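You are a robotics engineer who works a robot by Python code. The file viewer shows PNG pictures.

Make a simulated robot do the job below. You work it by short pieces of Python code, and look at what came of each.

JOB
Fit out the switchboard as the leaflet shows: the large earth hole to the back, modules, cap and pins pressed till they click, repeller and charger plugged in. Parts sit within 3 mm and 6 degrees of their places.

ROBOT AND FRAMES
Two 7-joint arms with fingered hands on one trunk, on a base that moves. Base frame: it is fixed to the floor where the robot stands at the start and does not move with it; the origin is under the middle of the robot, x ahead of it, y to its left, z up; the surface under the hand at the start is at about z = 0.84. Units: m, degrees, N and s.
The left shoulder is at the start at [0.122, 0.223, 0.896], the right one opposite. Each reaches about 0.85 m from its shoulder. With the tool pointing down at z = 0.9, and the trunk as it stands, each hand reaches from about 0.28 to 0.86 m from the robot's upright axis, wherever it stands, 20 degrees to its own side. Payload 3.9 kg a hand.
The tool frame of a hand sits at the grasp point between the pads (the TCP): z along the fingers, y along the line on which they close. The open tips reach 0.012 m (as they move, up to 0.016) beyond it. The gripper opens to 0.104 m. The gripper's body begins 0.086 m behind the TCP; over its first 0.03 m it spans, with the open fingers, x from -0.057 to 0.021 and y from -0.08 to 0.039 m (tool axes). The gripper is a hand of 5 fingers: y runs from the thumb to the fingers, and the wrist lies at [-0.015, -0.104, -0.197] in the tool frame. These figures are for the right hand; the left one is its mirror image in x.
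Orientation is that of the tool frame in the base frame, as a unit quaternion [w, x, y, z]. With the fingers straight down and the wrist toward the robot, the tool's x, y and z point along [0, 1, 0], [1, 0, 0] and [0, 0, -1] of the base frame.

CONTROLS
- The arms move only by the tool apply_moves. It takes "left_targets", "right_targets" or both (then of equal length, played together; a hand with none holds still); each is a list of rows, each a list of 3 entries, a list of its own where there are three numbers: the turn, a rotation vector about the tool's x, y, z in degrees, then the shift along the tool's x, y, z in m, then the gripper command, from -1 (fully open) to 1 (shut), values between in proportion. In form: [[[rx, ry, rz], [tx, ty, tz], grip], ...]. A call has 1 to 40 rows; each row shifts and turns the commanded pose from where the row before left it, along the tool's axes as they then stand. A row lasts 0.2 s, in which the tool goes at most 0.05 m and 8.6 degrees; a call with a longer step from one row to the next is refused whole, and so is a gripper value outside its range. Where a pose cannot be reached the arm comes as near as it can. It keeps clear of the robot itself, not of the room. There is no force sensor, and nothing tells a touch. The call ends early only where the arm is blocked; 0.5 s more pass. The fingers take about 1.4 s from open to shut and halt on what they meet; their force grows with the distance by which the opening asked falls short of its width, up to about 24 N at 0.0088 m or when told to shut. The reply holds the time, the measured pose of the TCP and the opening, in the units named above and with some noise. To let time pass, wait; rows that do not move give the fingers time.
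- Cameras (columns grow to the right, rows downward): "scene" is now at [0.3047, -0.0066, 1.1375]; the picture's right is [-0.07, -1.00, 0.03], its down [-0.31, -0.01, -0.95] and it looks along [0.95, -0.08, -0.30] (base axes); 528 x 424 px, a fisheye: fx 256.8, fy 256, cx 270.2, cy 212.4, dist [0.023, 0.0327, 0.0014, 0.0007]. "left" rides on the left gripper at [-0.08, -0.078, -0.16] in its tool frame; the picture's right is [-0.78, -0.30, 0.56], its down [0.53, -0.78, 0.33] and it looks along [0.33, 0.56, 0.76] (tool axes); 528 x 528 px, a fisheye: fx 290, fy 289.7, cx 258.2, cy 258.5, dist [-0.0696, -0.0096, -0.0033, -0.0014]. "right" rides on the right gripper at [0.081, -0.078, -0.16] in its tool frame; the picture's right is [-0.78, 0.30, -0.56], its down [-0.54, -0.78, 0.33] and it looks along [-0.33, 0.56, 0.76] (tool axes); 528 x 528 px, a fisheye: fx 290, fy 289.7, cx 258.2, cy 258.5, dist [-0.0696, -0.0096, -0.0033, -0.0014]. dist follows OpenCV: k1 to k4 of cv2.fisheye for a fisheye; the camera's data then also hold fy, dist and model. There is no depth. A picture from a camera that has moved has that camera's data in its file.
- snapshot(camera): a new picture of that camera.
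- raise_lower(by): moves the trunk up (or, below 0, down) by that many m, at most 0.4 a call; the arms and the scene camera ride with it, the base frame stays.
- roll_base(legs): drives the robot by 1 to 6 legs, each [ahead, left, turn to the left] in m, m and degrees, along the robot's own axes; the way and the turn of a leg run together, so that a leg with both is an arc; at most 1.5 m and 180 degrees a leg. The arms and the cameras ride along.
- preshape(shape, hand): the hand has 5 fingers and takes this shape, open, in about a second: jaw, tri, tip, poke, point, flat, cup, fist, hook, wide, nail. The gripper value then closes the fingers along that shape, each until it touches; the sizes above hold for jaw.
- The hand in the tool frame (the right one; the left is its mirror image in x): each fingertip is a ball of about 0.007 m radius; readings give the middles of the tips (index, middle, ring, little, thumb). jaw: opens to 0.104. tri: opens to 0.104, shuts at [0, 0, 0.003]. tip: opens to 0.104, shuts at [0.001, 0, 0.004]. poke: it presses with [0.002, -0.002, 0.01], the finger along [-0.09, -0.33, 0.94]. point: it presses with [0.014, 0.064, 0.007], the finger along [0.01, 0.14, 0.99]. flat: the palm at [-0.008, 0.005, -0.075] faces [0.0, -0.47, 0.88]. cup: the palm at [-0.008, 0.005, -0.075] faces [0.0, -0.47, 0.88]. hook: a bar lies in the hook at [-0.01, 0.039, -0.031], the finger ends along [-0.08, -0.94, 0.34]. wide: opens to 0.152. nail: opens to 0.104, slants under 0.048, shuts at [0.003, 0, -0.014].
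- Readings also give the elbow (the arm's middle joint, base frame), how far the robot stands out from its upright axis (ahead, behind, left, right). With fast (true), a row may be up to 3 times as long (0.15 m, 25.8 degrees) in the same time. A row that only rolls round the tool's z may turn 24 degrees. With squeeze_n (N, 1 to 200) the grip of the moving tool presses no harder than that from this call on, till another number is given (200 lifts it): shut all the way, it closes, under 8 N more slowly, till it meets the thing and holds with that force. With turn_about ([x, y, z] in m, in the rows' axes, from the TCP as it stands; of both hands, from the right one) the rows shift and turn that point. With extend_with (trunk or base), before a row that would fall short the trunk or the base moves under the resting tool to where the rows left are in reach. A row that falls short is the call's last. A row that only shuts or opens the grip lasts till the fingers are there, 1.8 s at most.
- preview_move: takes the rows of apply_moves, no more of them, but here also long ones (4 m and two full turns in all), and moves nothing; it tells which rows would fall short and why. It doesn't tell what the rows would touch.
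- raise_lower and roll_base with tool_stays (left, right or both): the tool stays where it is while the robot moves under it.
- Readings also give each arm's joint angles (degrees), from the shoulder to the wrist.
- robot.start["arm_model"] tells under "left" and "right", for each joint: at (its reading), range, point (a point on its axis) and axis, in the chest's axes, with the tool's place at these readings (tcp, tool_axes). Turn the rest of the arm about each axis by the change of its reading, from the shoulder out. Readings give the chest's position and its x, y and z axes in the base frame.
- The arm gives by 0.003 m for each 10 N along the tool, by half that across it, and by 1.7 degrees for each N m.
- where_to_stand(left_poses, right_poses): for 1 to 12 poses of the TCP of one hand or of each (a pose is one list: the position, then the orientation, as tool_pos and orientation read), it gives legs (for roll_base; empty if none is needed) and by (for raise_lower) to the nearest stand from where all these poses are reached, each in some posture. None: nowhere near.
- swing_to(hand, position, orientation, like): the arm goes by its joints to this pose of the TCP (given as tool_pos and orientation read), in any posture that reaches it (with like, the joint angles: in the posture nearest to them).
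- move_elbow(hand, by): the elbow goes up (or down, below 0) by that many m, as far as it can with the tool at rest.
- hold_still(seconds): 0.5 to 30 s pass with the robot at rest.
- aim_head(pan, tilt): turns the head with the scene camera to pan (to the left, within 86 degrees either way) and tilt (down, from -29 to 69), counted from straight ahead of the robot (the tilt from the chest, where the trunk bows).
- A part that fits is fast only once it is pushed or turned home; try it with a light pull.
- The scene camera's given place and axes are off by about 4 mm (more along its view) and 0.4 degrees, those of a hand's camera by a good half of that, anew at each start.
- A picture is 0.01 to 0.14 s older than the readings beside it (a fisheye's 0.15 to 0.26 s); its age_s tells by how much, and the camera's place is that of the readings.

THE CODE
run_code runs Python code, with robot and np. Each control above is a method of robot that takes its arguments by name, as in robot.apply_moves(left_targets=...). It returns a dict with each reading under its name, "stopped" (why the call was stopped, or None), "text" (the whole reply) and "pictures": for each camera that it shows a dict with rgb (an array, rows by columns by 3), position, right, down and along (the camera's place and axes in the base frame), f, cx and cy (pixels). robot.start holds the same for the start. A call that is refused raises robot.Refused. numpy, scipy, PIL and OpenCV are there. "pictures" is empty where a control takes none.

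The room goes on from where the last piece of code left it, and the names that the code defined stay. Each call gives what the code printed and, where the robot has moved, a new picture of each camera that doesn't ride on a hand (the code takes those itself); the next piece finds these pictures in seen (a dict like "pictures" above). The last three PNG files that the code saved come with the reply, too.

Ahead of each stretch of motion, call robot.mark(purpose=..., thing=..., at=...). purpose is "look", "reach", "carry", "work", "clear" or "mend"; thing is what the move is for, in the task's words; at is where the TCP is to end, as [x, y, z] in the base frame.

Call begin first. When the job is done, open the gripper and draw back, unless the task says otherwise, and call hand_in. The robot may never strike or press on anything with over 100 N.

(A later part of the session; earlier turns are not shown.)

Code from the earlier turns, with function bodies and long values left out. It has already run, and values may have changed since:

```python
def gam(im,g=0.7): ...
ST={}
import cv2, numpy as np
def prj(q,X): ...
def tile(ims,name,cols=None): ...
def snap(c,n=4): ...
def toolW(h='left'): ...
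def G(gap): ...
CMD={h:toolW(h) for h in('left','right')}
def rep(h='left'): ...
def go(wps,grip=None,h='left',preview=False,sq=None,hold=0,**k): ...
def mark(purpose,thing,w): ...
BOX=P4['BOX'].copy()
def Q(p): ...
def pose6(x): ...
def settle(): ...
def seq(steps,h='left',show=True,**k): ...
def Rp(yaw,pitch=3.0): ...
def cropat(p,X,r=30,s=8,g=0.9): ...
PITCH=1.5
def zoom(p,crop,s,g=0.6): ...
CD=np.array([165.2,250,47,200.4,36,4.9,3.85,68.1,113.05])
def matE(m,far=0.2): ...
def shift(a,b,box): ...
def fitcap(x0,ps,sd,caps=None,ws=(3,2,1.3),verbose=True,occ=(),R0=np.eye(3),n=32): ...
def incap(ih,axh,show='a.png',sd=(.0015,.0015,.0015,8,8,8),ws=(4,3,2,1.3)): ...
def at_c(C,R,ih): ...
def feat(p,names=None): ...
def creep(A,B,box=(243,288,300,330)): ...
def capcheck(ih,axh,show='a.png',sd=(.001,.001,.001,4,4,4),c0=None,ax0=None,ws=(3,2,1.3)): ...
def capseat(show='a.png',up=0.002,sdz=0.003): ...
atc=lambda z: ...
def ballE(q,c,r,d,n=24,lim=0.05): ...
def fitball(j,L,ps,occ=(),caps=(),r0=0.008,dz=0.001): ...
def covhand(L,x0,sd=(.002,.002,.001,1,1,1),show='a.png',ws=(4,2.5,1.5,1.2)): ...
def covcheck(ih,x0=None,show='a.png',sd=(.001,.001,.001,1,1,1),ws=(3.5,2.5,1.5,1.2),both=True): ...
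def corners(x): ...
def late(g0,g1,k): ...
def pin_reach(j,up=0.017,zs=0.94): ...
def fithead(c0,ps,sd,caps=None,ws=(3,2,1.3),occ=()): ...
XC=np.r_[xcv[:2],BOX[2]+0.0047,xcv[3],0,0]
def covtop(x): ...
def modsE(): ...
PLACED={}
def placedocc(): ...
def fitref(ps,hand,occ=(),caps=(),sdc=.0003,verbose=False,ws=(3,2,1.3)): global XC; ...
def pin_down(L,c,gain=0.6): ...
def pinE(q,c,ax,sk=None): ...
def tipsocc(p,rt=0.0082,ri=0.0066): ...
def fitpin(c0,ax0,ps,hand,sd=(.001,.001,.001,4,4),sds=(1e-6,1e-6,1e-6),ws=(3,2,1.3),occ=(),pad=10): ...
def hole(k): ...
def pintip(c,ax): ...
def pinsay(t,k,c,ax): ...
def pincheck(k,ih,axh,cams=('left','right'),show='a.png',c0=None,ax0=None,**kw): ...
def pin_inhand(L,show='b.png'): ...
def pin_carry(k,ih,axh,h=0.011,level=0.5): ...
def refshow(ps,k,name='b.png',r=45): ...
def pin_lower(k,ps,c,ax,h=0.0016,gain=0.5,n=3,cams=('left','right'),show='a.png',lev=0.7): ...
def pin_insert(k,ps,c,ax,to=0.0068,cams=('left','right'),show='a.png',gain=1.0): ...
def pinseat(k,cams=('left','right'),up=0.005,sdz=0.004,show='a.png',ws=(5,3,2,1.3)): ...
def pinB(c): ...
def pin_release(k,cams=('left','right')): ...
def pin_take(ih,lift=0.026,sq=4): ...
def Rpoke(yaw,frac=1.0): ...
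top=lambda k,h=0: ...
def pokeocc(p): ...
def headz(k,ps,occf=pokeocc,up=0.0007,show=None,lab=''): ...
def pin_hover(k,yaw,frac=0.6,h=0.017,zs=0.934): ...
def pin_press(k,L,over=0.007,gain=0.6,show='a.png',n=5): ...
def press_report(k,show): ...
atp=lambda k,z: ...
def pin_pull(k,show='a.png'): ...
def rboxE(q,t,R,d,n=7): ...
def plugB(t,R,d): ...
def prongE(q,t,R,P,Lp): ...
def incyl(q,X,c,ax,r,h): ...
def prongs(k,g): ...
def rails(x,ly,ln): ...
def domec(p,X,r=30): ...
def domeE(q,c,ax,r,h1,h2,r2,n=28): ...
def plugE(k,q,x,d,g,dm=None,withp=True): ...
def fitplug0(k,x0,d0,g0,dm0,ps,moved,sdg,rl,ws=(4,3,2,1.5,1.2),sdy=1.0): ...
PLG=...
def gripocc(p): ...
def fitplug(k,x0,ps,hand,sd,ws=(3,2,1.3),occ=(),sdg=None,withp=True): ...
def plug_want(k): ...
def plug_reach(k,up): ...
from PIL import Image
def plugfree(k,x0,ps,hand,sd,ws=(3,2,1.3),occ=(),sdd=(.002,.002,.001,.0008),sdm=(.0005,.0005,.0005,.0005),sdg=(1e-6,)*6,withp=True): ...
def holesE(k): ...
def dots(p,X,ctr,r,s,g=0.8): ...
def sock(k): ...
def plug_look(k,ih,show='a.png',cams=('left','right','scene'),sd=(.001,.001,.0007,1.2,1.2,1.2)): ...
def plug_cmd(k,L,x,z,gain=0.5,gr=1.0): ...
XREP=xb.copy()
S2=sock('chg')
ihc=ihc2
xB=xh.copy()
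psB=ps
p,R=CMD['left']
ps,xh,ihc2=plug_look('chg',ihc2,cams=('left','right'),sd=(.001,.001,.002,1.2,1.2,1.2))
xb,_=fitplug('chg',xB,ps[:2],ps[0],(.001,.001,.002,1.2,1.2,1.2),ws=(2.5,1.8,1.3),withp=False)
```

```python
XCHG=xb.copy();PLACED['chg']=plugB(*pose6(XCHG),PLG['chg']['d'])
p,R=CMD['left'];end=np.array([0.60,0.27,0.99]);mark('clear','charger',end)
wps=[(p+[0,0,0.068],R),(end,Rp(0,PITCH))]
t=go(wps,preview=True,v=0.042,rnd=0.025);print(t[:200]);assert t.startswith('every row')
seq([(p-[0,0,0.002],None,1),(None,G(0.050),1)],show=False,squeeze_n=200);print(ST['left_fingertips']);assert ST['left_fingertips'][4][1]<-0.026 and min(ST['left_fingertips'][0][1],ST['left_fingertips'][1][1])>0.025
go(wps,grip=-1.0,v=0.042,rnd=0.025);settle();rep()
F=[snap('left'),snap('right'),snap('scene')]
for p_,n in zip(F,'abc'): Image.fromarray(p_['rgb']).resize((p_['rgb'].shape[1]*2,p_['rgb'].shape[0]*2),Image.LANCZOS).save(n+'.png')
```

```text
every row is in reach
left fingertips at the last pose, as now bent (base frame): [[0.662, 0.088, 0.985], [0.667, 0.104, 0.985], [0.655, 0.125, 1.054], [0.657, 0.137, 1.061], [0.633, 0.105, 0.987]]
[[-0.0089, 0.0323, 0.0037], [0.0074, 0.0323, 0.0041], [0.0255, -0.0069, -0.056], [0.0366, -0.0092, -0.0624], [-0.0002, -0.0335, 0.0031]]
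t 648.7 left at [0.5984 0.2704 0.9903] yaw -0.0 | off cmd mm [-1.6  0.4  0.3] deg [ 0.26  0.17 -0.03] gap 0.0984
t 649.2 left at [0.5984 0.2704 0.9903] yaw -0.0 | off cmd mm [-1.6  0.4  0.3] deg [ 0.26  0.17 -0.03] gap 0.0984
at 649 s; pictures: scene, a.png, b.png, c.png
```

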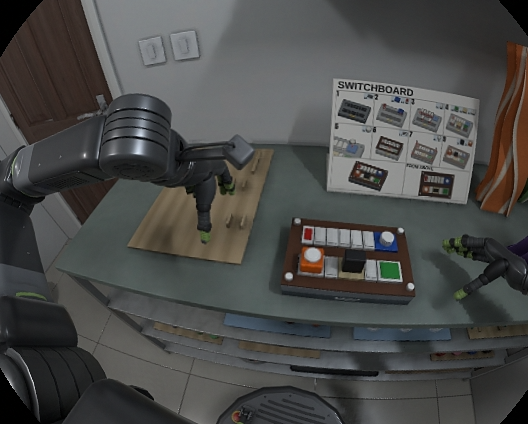

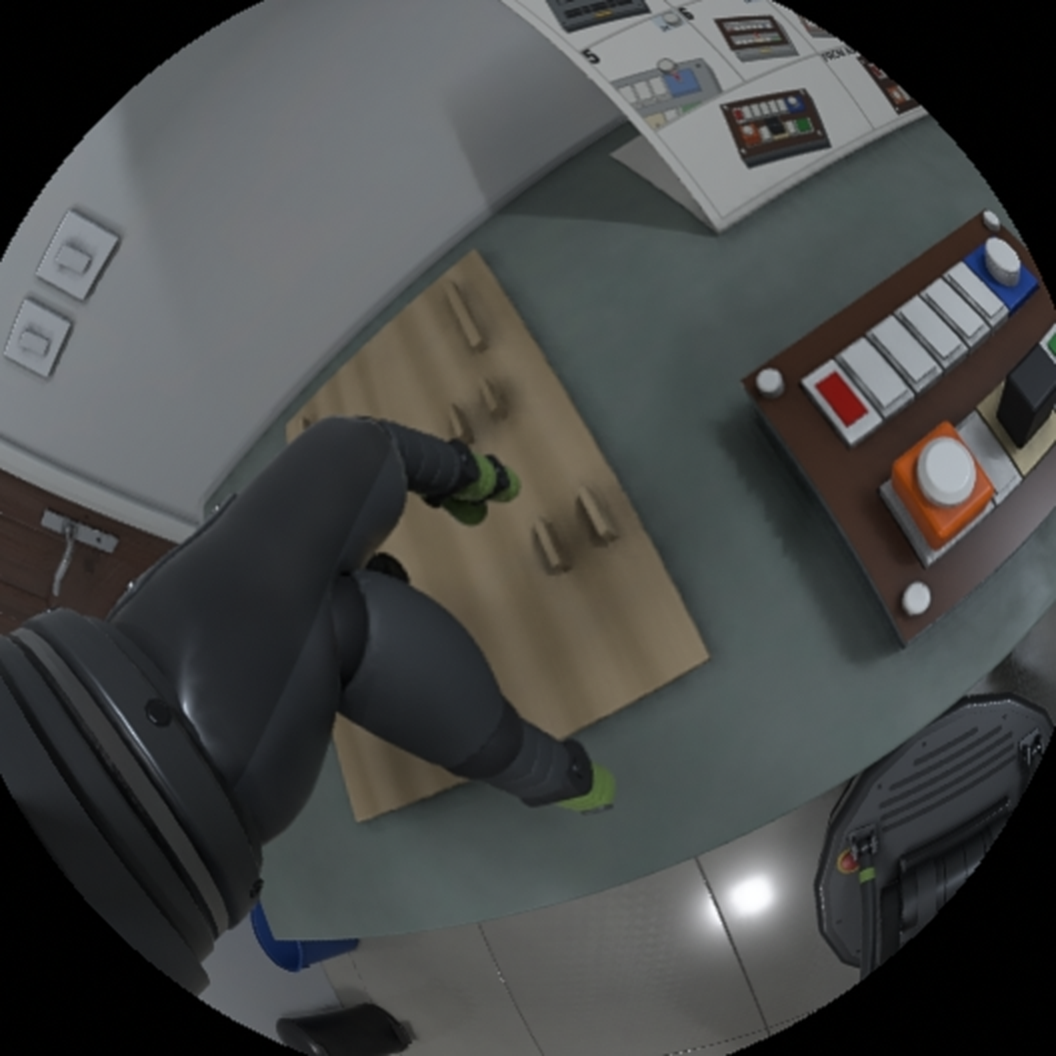

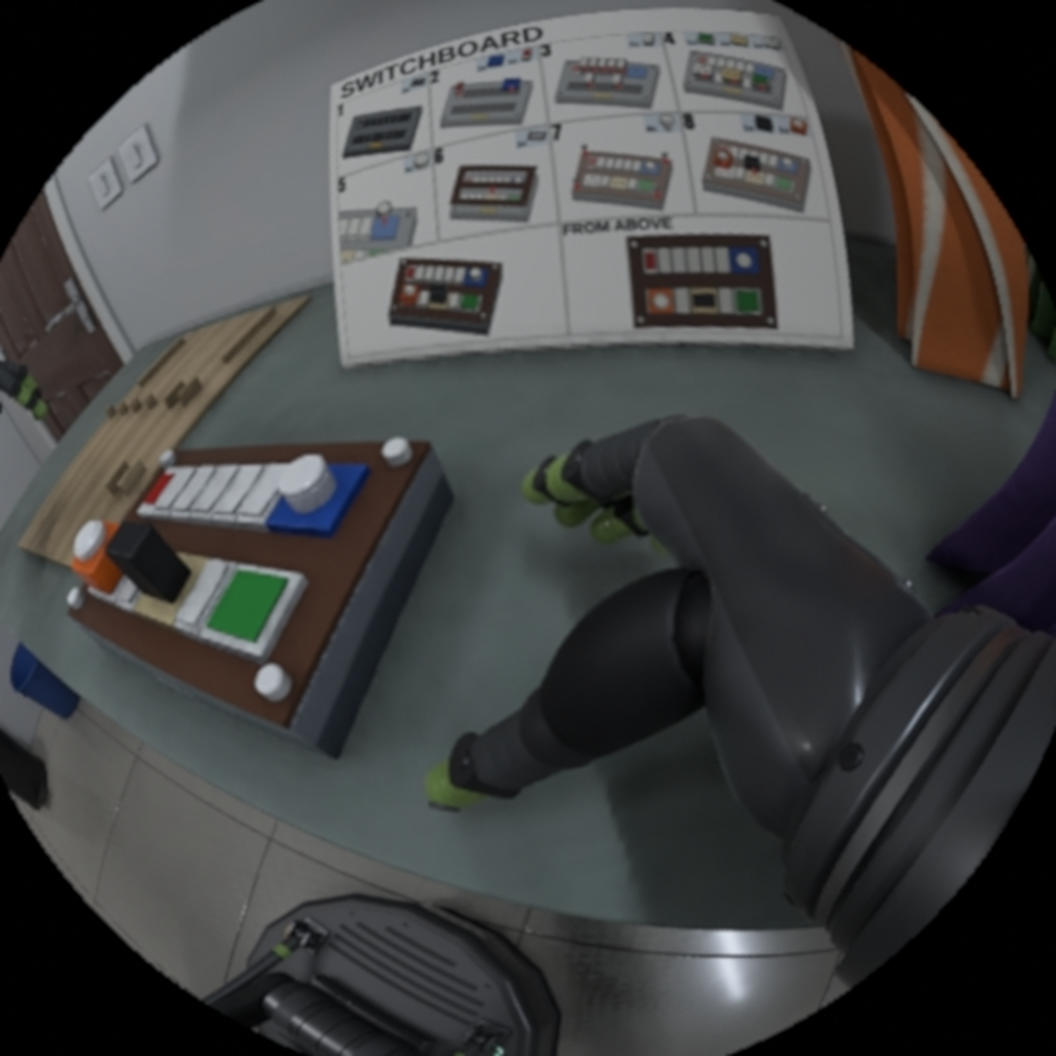

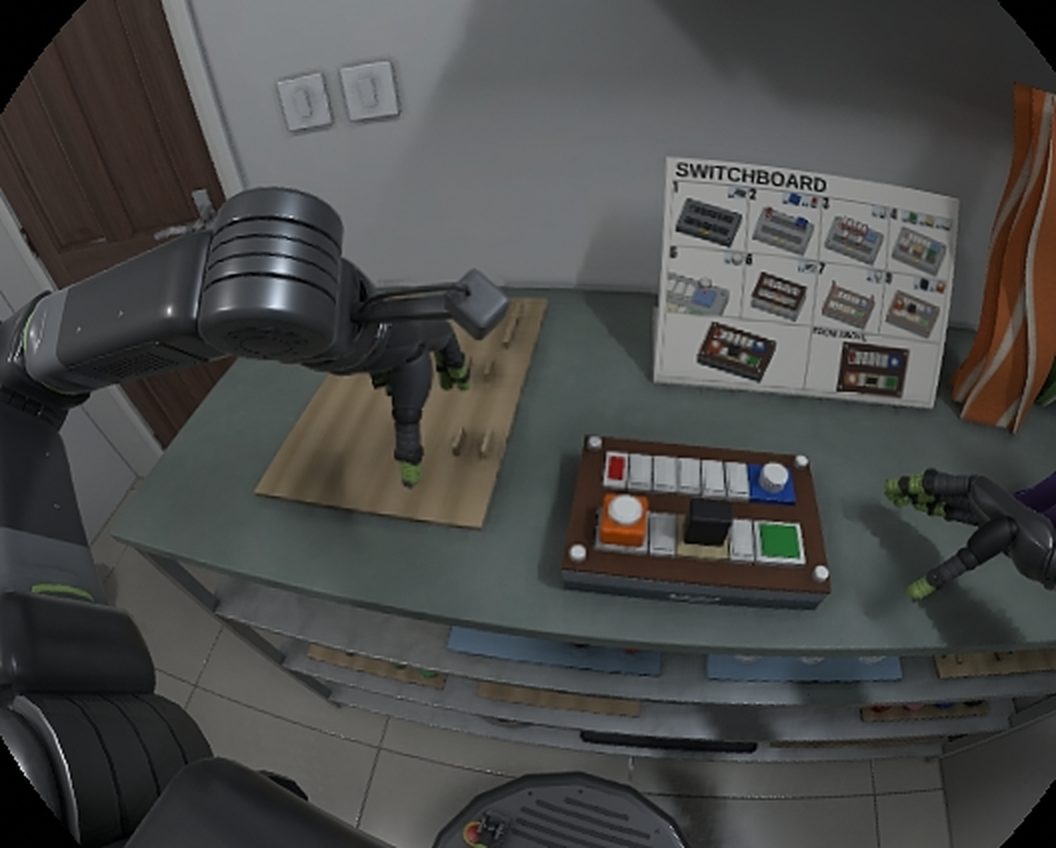

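```python
fitref(F,F[0],verbose=True)
ims=[]
for k,x0 in (('rep',XREP),('chg',XCHG)):
    o=[b for kk in PLACED if kk!=k for b in PLACED[kk]]
    x,im=fitplug(k,x0,F,None,(.001,.001,.001,1.5,1,1),ws=(2.5,1.8,1.3),withp=False,occ=o);print(k,((x[:3]-sock(k))*1e3).round(2),x[3:].round(2))
for k in ('FL','BL','FR','BR'):
    try: c,im=headz(k,F)
    except Exception as e: print(k,e)
a,R=toolW('right');T=np.array(ST['right_fingertips']);print(a,[(a+R@t).round(3) for t in T]);print(CD,XC,ST.get('right_opening'))
def rect(p,z):
    u=np.linspace(BOX[0]+0.1,BOX[0]-0.1,500);v=np.linspace(BOX[1]+0.15,BOX[1]-0.15,750);V,U=np.meshgrid(v,u)
    uv=prj(Q(p),np.c_[U.ravel(),V.ravel(),np.full(U.size,z)]).reshape(500,750,2).astype(np.float32);return gam(cv2.remap(p['rgb'],uv[...,0],uv[...,1],cv2.INTER_CUBIC),0.8)
tile([rect(F[2],0.889),zoom(F[1],(305,110,395,170),8,0.8)],'a.png')
```

```text
ref pts [88, 157, 168] med [0.28, 0.17, 0.21] cover off [-0.11  0.86] -0.41
rep [-0.32 -0.1   0.56] [-0.69  0.23 -0.37]
chg [-0.11 -0.41  0.32] [-0.17  0.02 -0.26]
  FL head above cover (left, right, both) mm [2.11 0.65 0.87] xy [-0.2  -0.39]
  BL head above cover (left, right, both) mm [0.64 0.53 0.68] xy [-0.15 -0.22]
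FR OpenCV(4.12.0) /io/opencv/modules/imgproc/src/resize.cpp:4208: error: (-215:Assertion failed) !ssize.empty() in function 'resize'

  BR head above cover (left, right, both) mm [0.7  0.92 0.8 ] xy [ 0.08 -0.02]
[ 0.5886 -0.183   0.8997] [array([ 0.646, -0.178,  0.906]), array([ 0.648, -0.188,  0.891]), array([ 0.648, -0.202,  0.88 ]), array([ 0.645, -0.226,  0.88 ]), array([ 0.53 , -0.179,  0.896])]
[165.2  250.    47.   200.4   36.     4.9    3.85  68.1  113.05] [ 0.617   0.028   0.884  -0.4193  0.      0.    ] None
at 649 s; pictures: a.png
```

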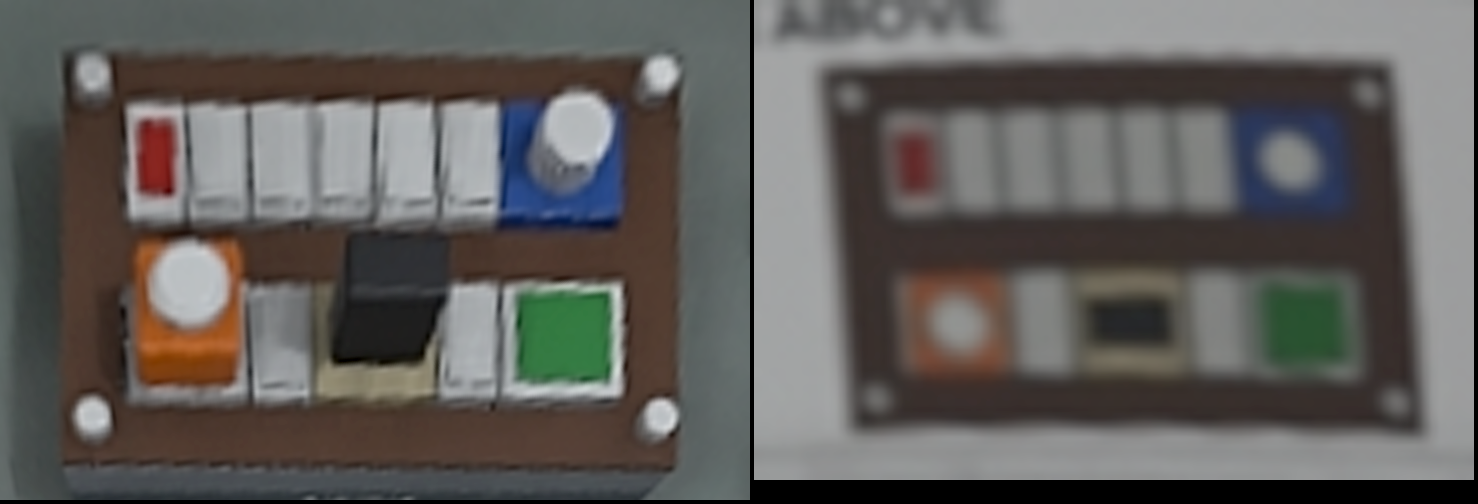

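```python
for k in ('FR','FL'):
    c,im=headz(k,[F[2],F[1]])
tile([cropat(F[1],hole(k)+[0,0,0.005],18,10,0.8) for k in ('FL','BL','FR','BR')],'a.png')
```

```text
Traceback (most recent call last):
  File "code207", line 2, in <module>
    c,im=headz(k,[F[2],F[1]])
         ~~~~~^^^^^^^^^^^^^^^
  File "code171", line 5, in headz
    h=hole(k);caps=occf(ps[0]) if occf else [];out=[]
                   ~~~~^^^^^^^
  File "code171", line 2, in pokeocc
    a,R=toolof(p);T=np.array(p['st']['left_fingertips']);d=-FD
        ~~~~~~^^^
  File "code19", line 6, in toolof
    q=PW(p,np.zeros(6)+(p.get('n',0) if n is None else n));t,M=TC[p['cam']];R=q['R']@M.T
                                                               ~~^^^^^^^^^^
KeyError: 'scene'
at 649 s; pictures: none, as the robot has not moved
```

```python
for k in ('FR','FL'):
    c,im=headz(k,[F[2],F[1]],occf=None)
tile([cropat(F[1],hole(k)+[0,0,0.005],18,10,0.8) for k in ('FL','BL','FR','BR')],'a.png')
```

```text
FR head above cover (left, right, both) mm [0.68 0.34 0.44] xy [ 0.14 -0.18]
  FL head above cover (left, right, both) mm [0.58 0.65 0.74] xy [-0.11 -0.2 ]
at 649 s; pictures: a.png
```

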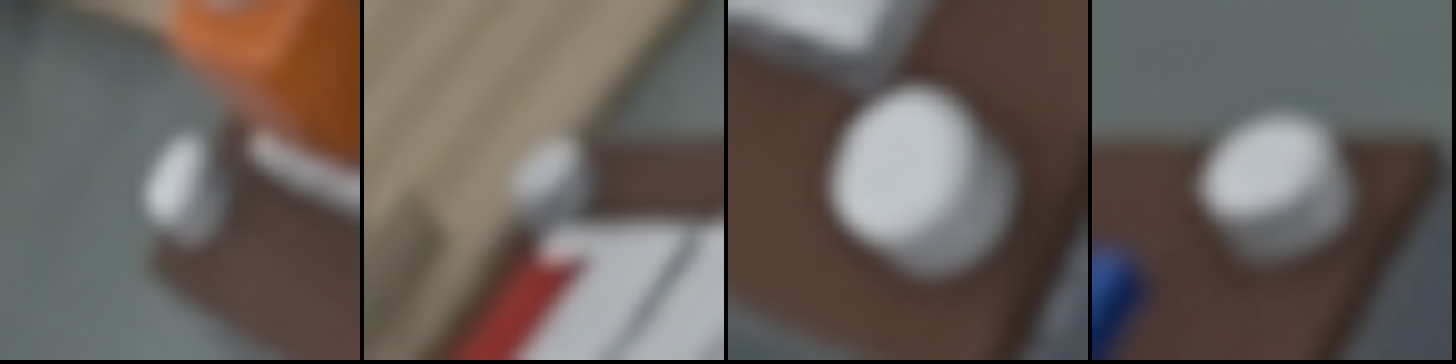

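Request:
hand_in()

```text
Handed in.
```

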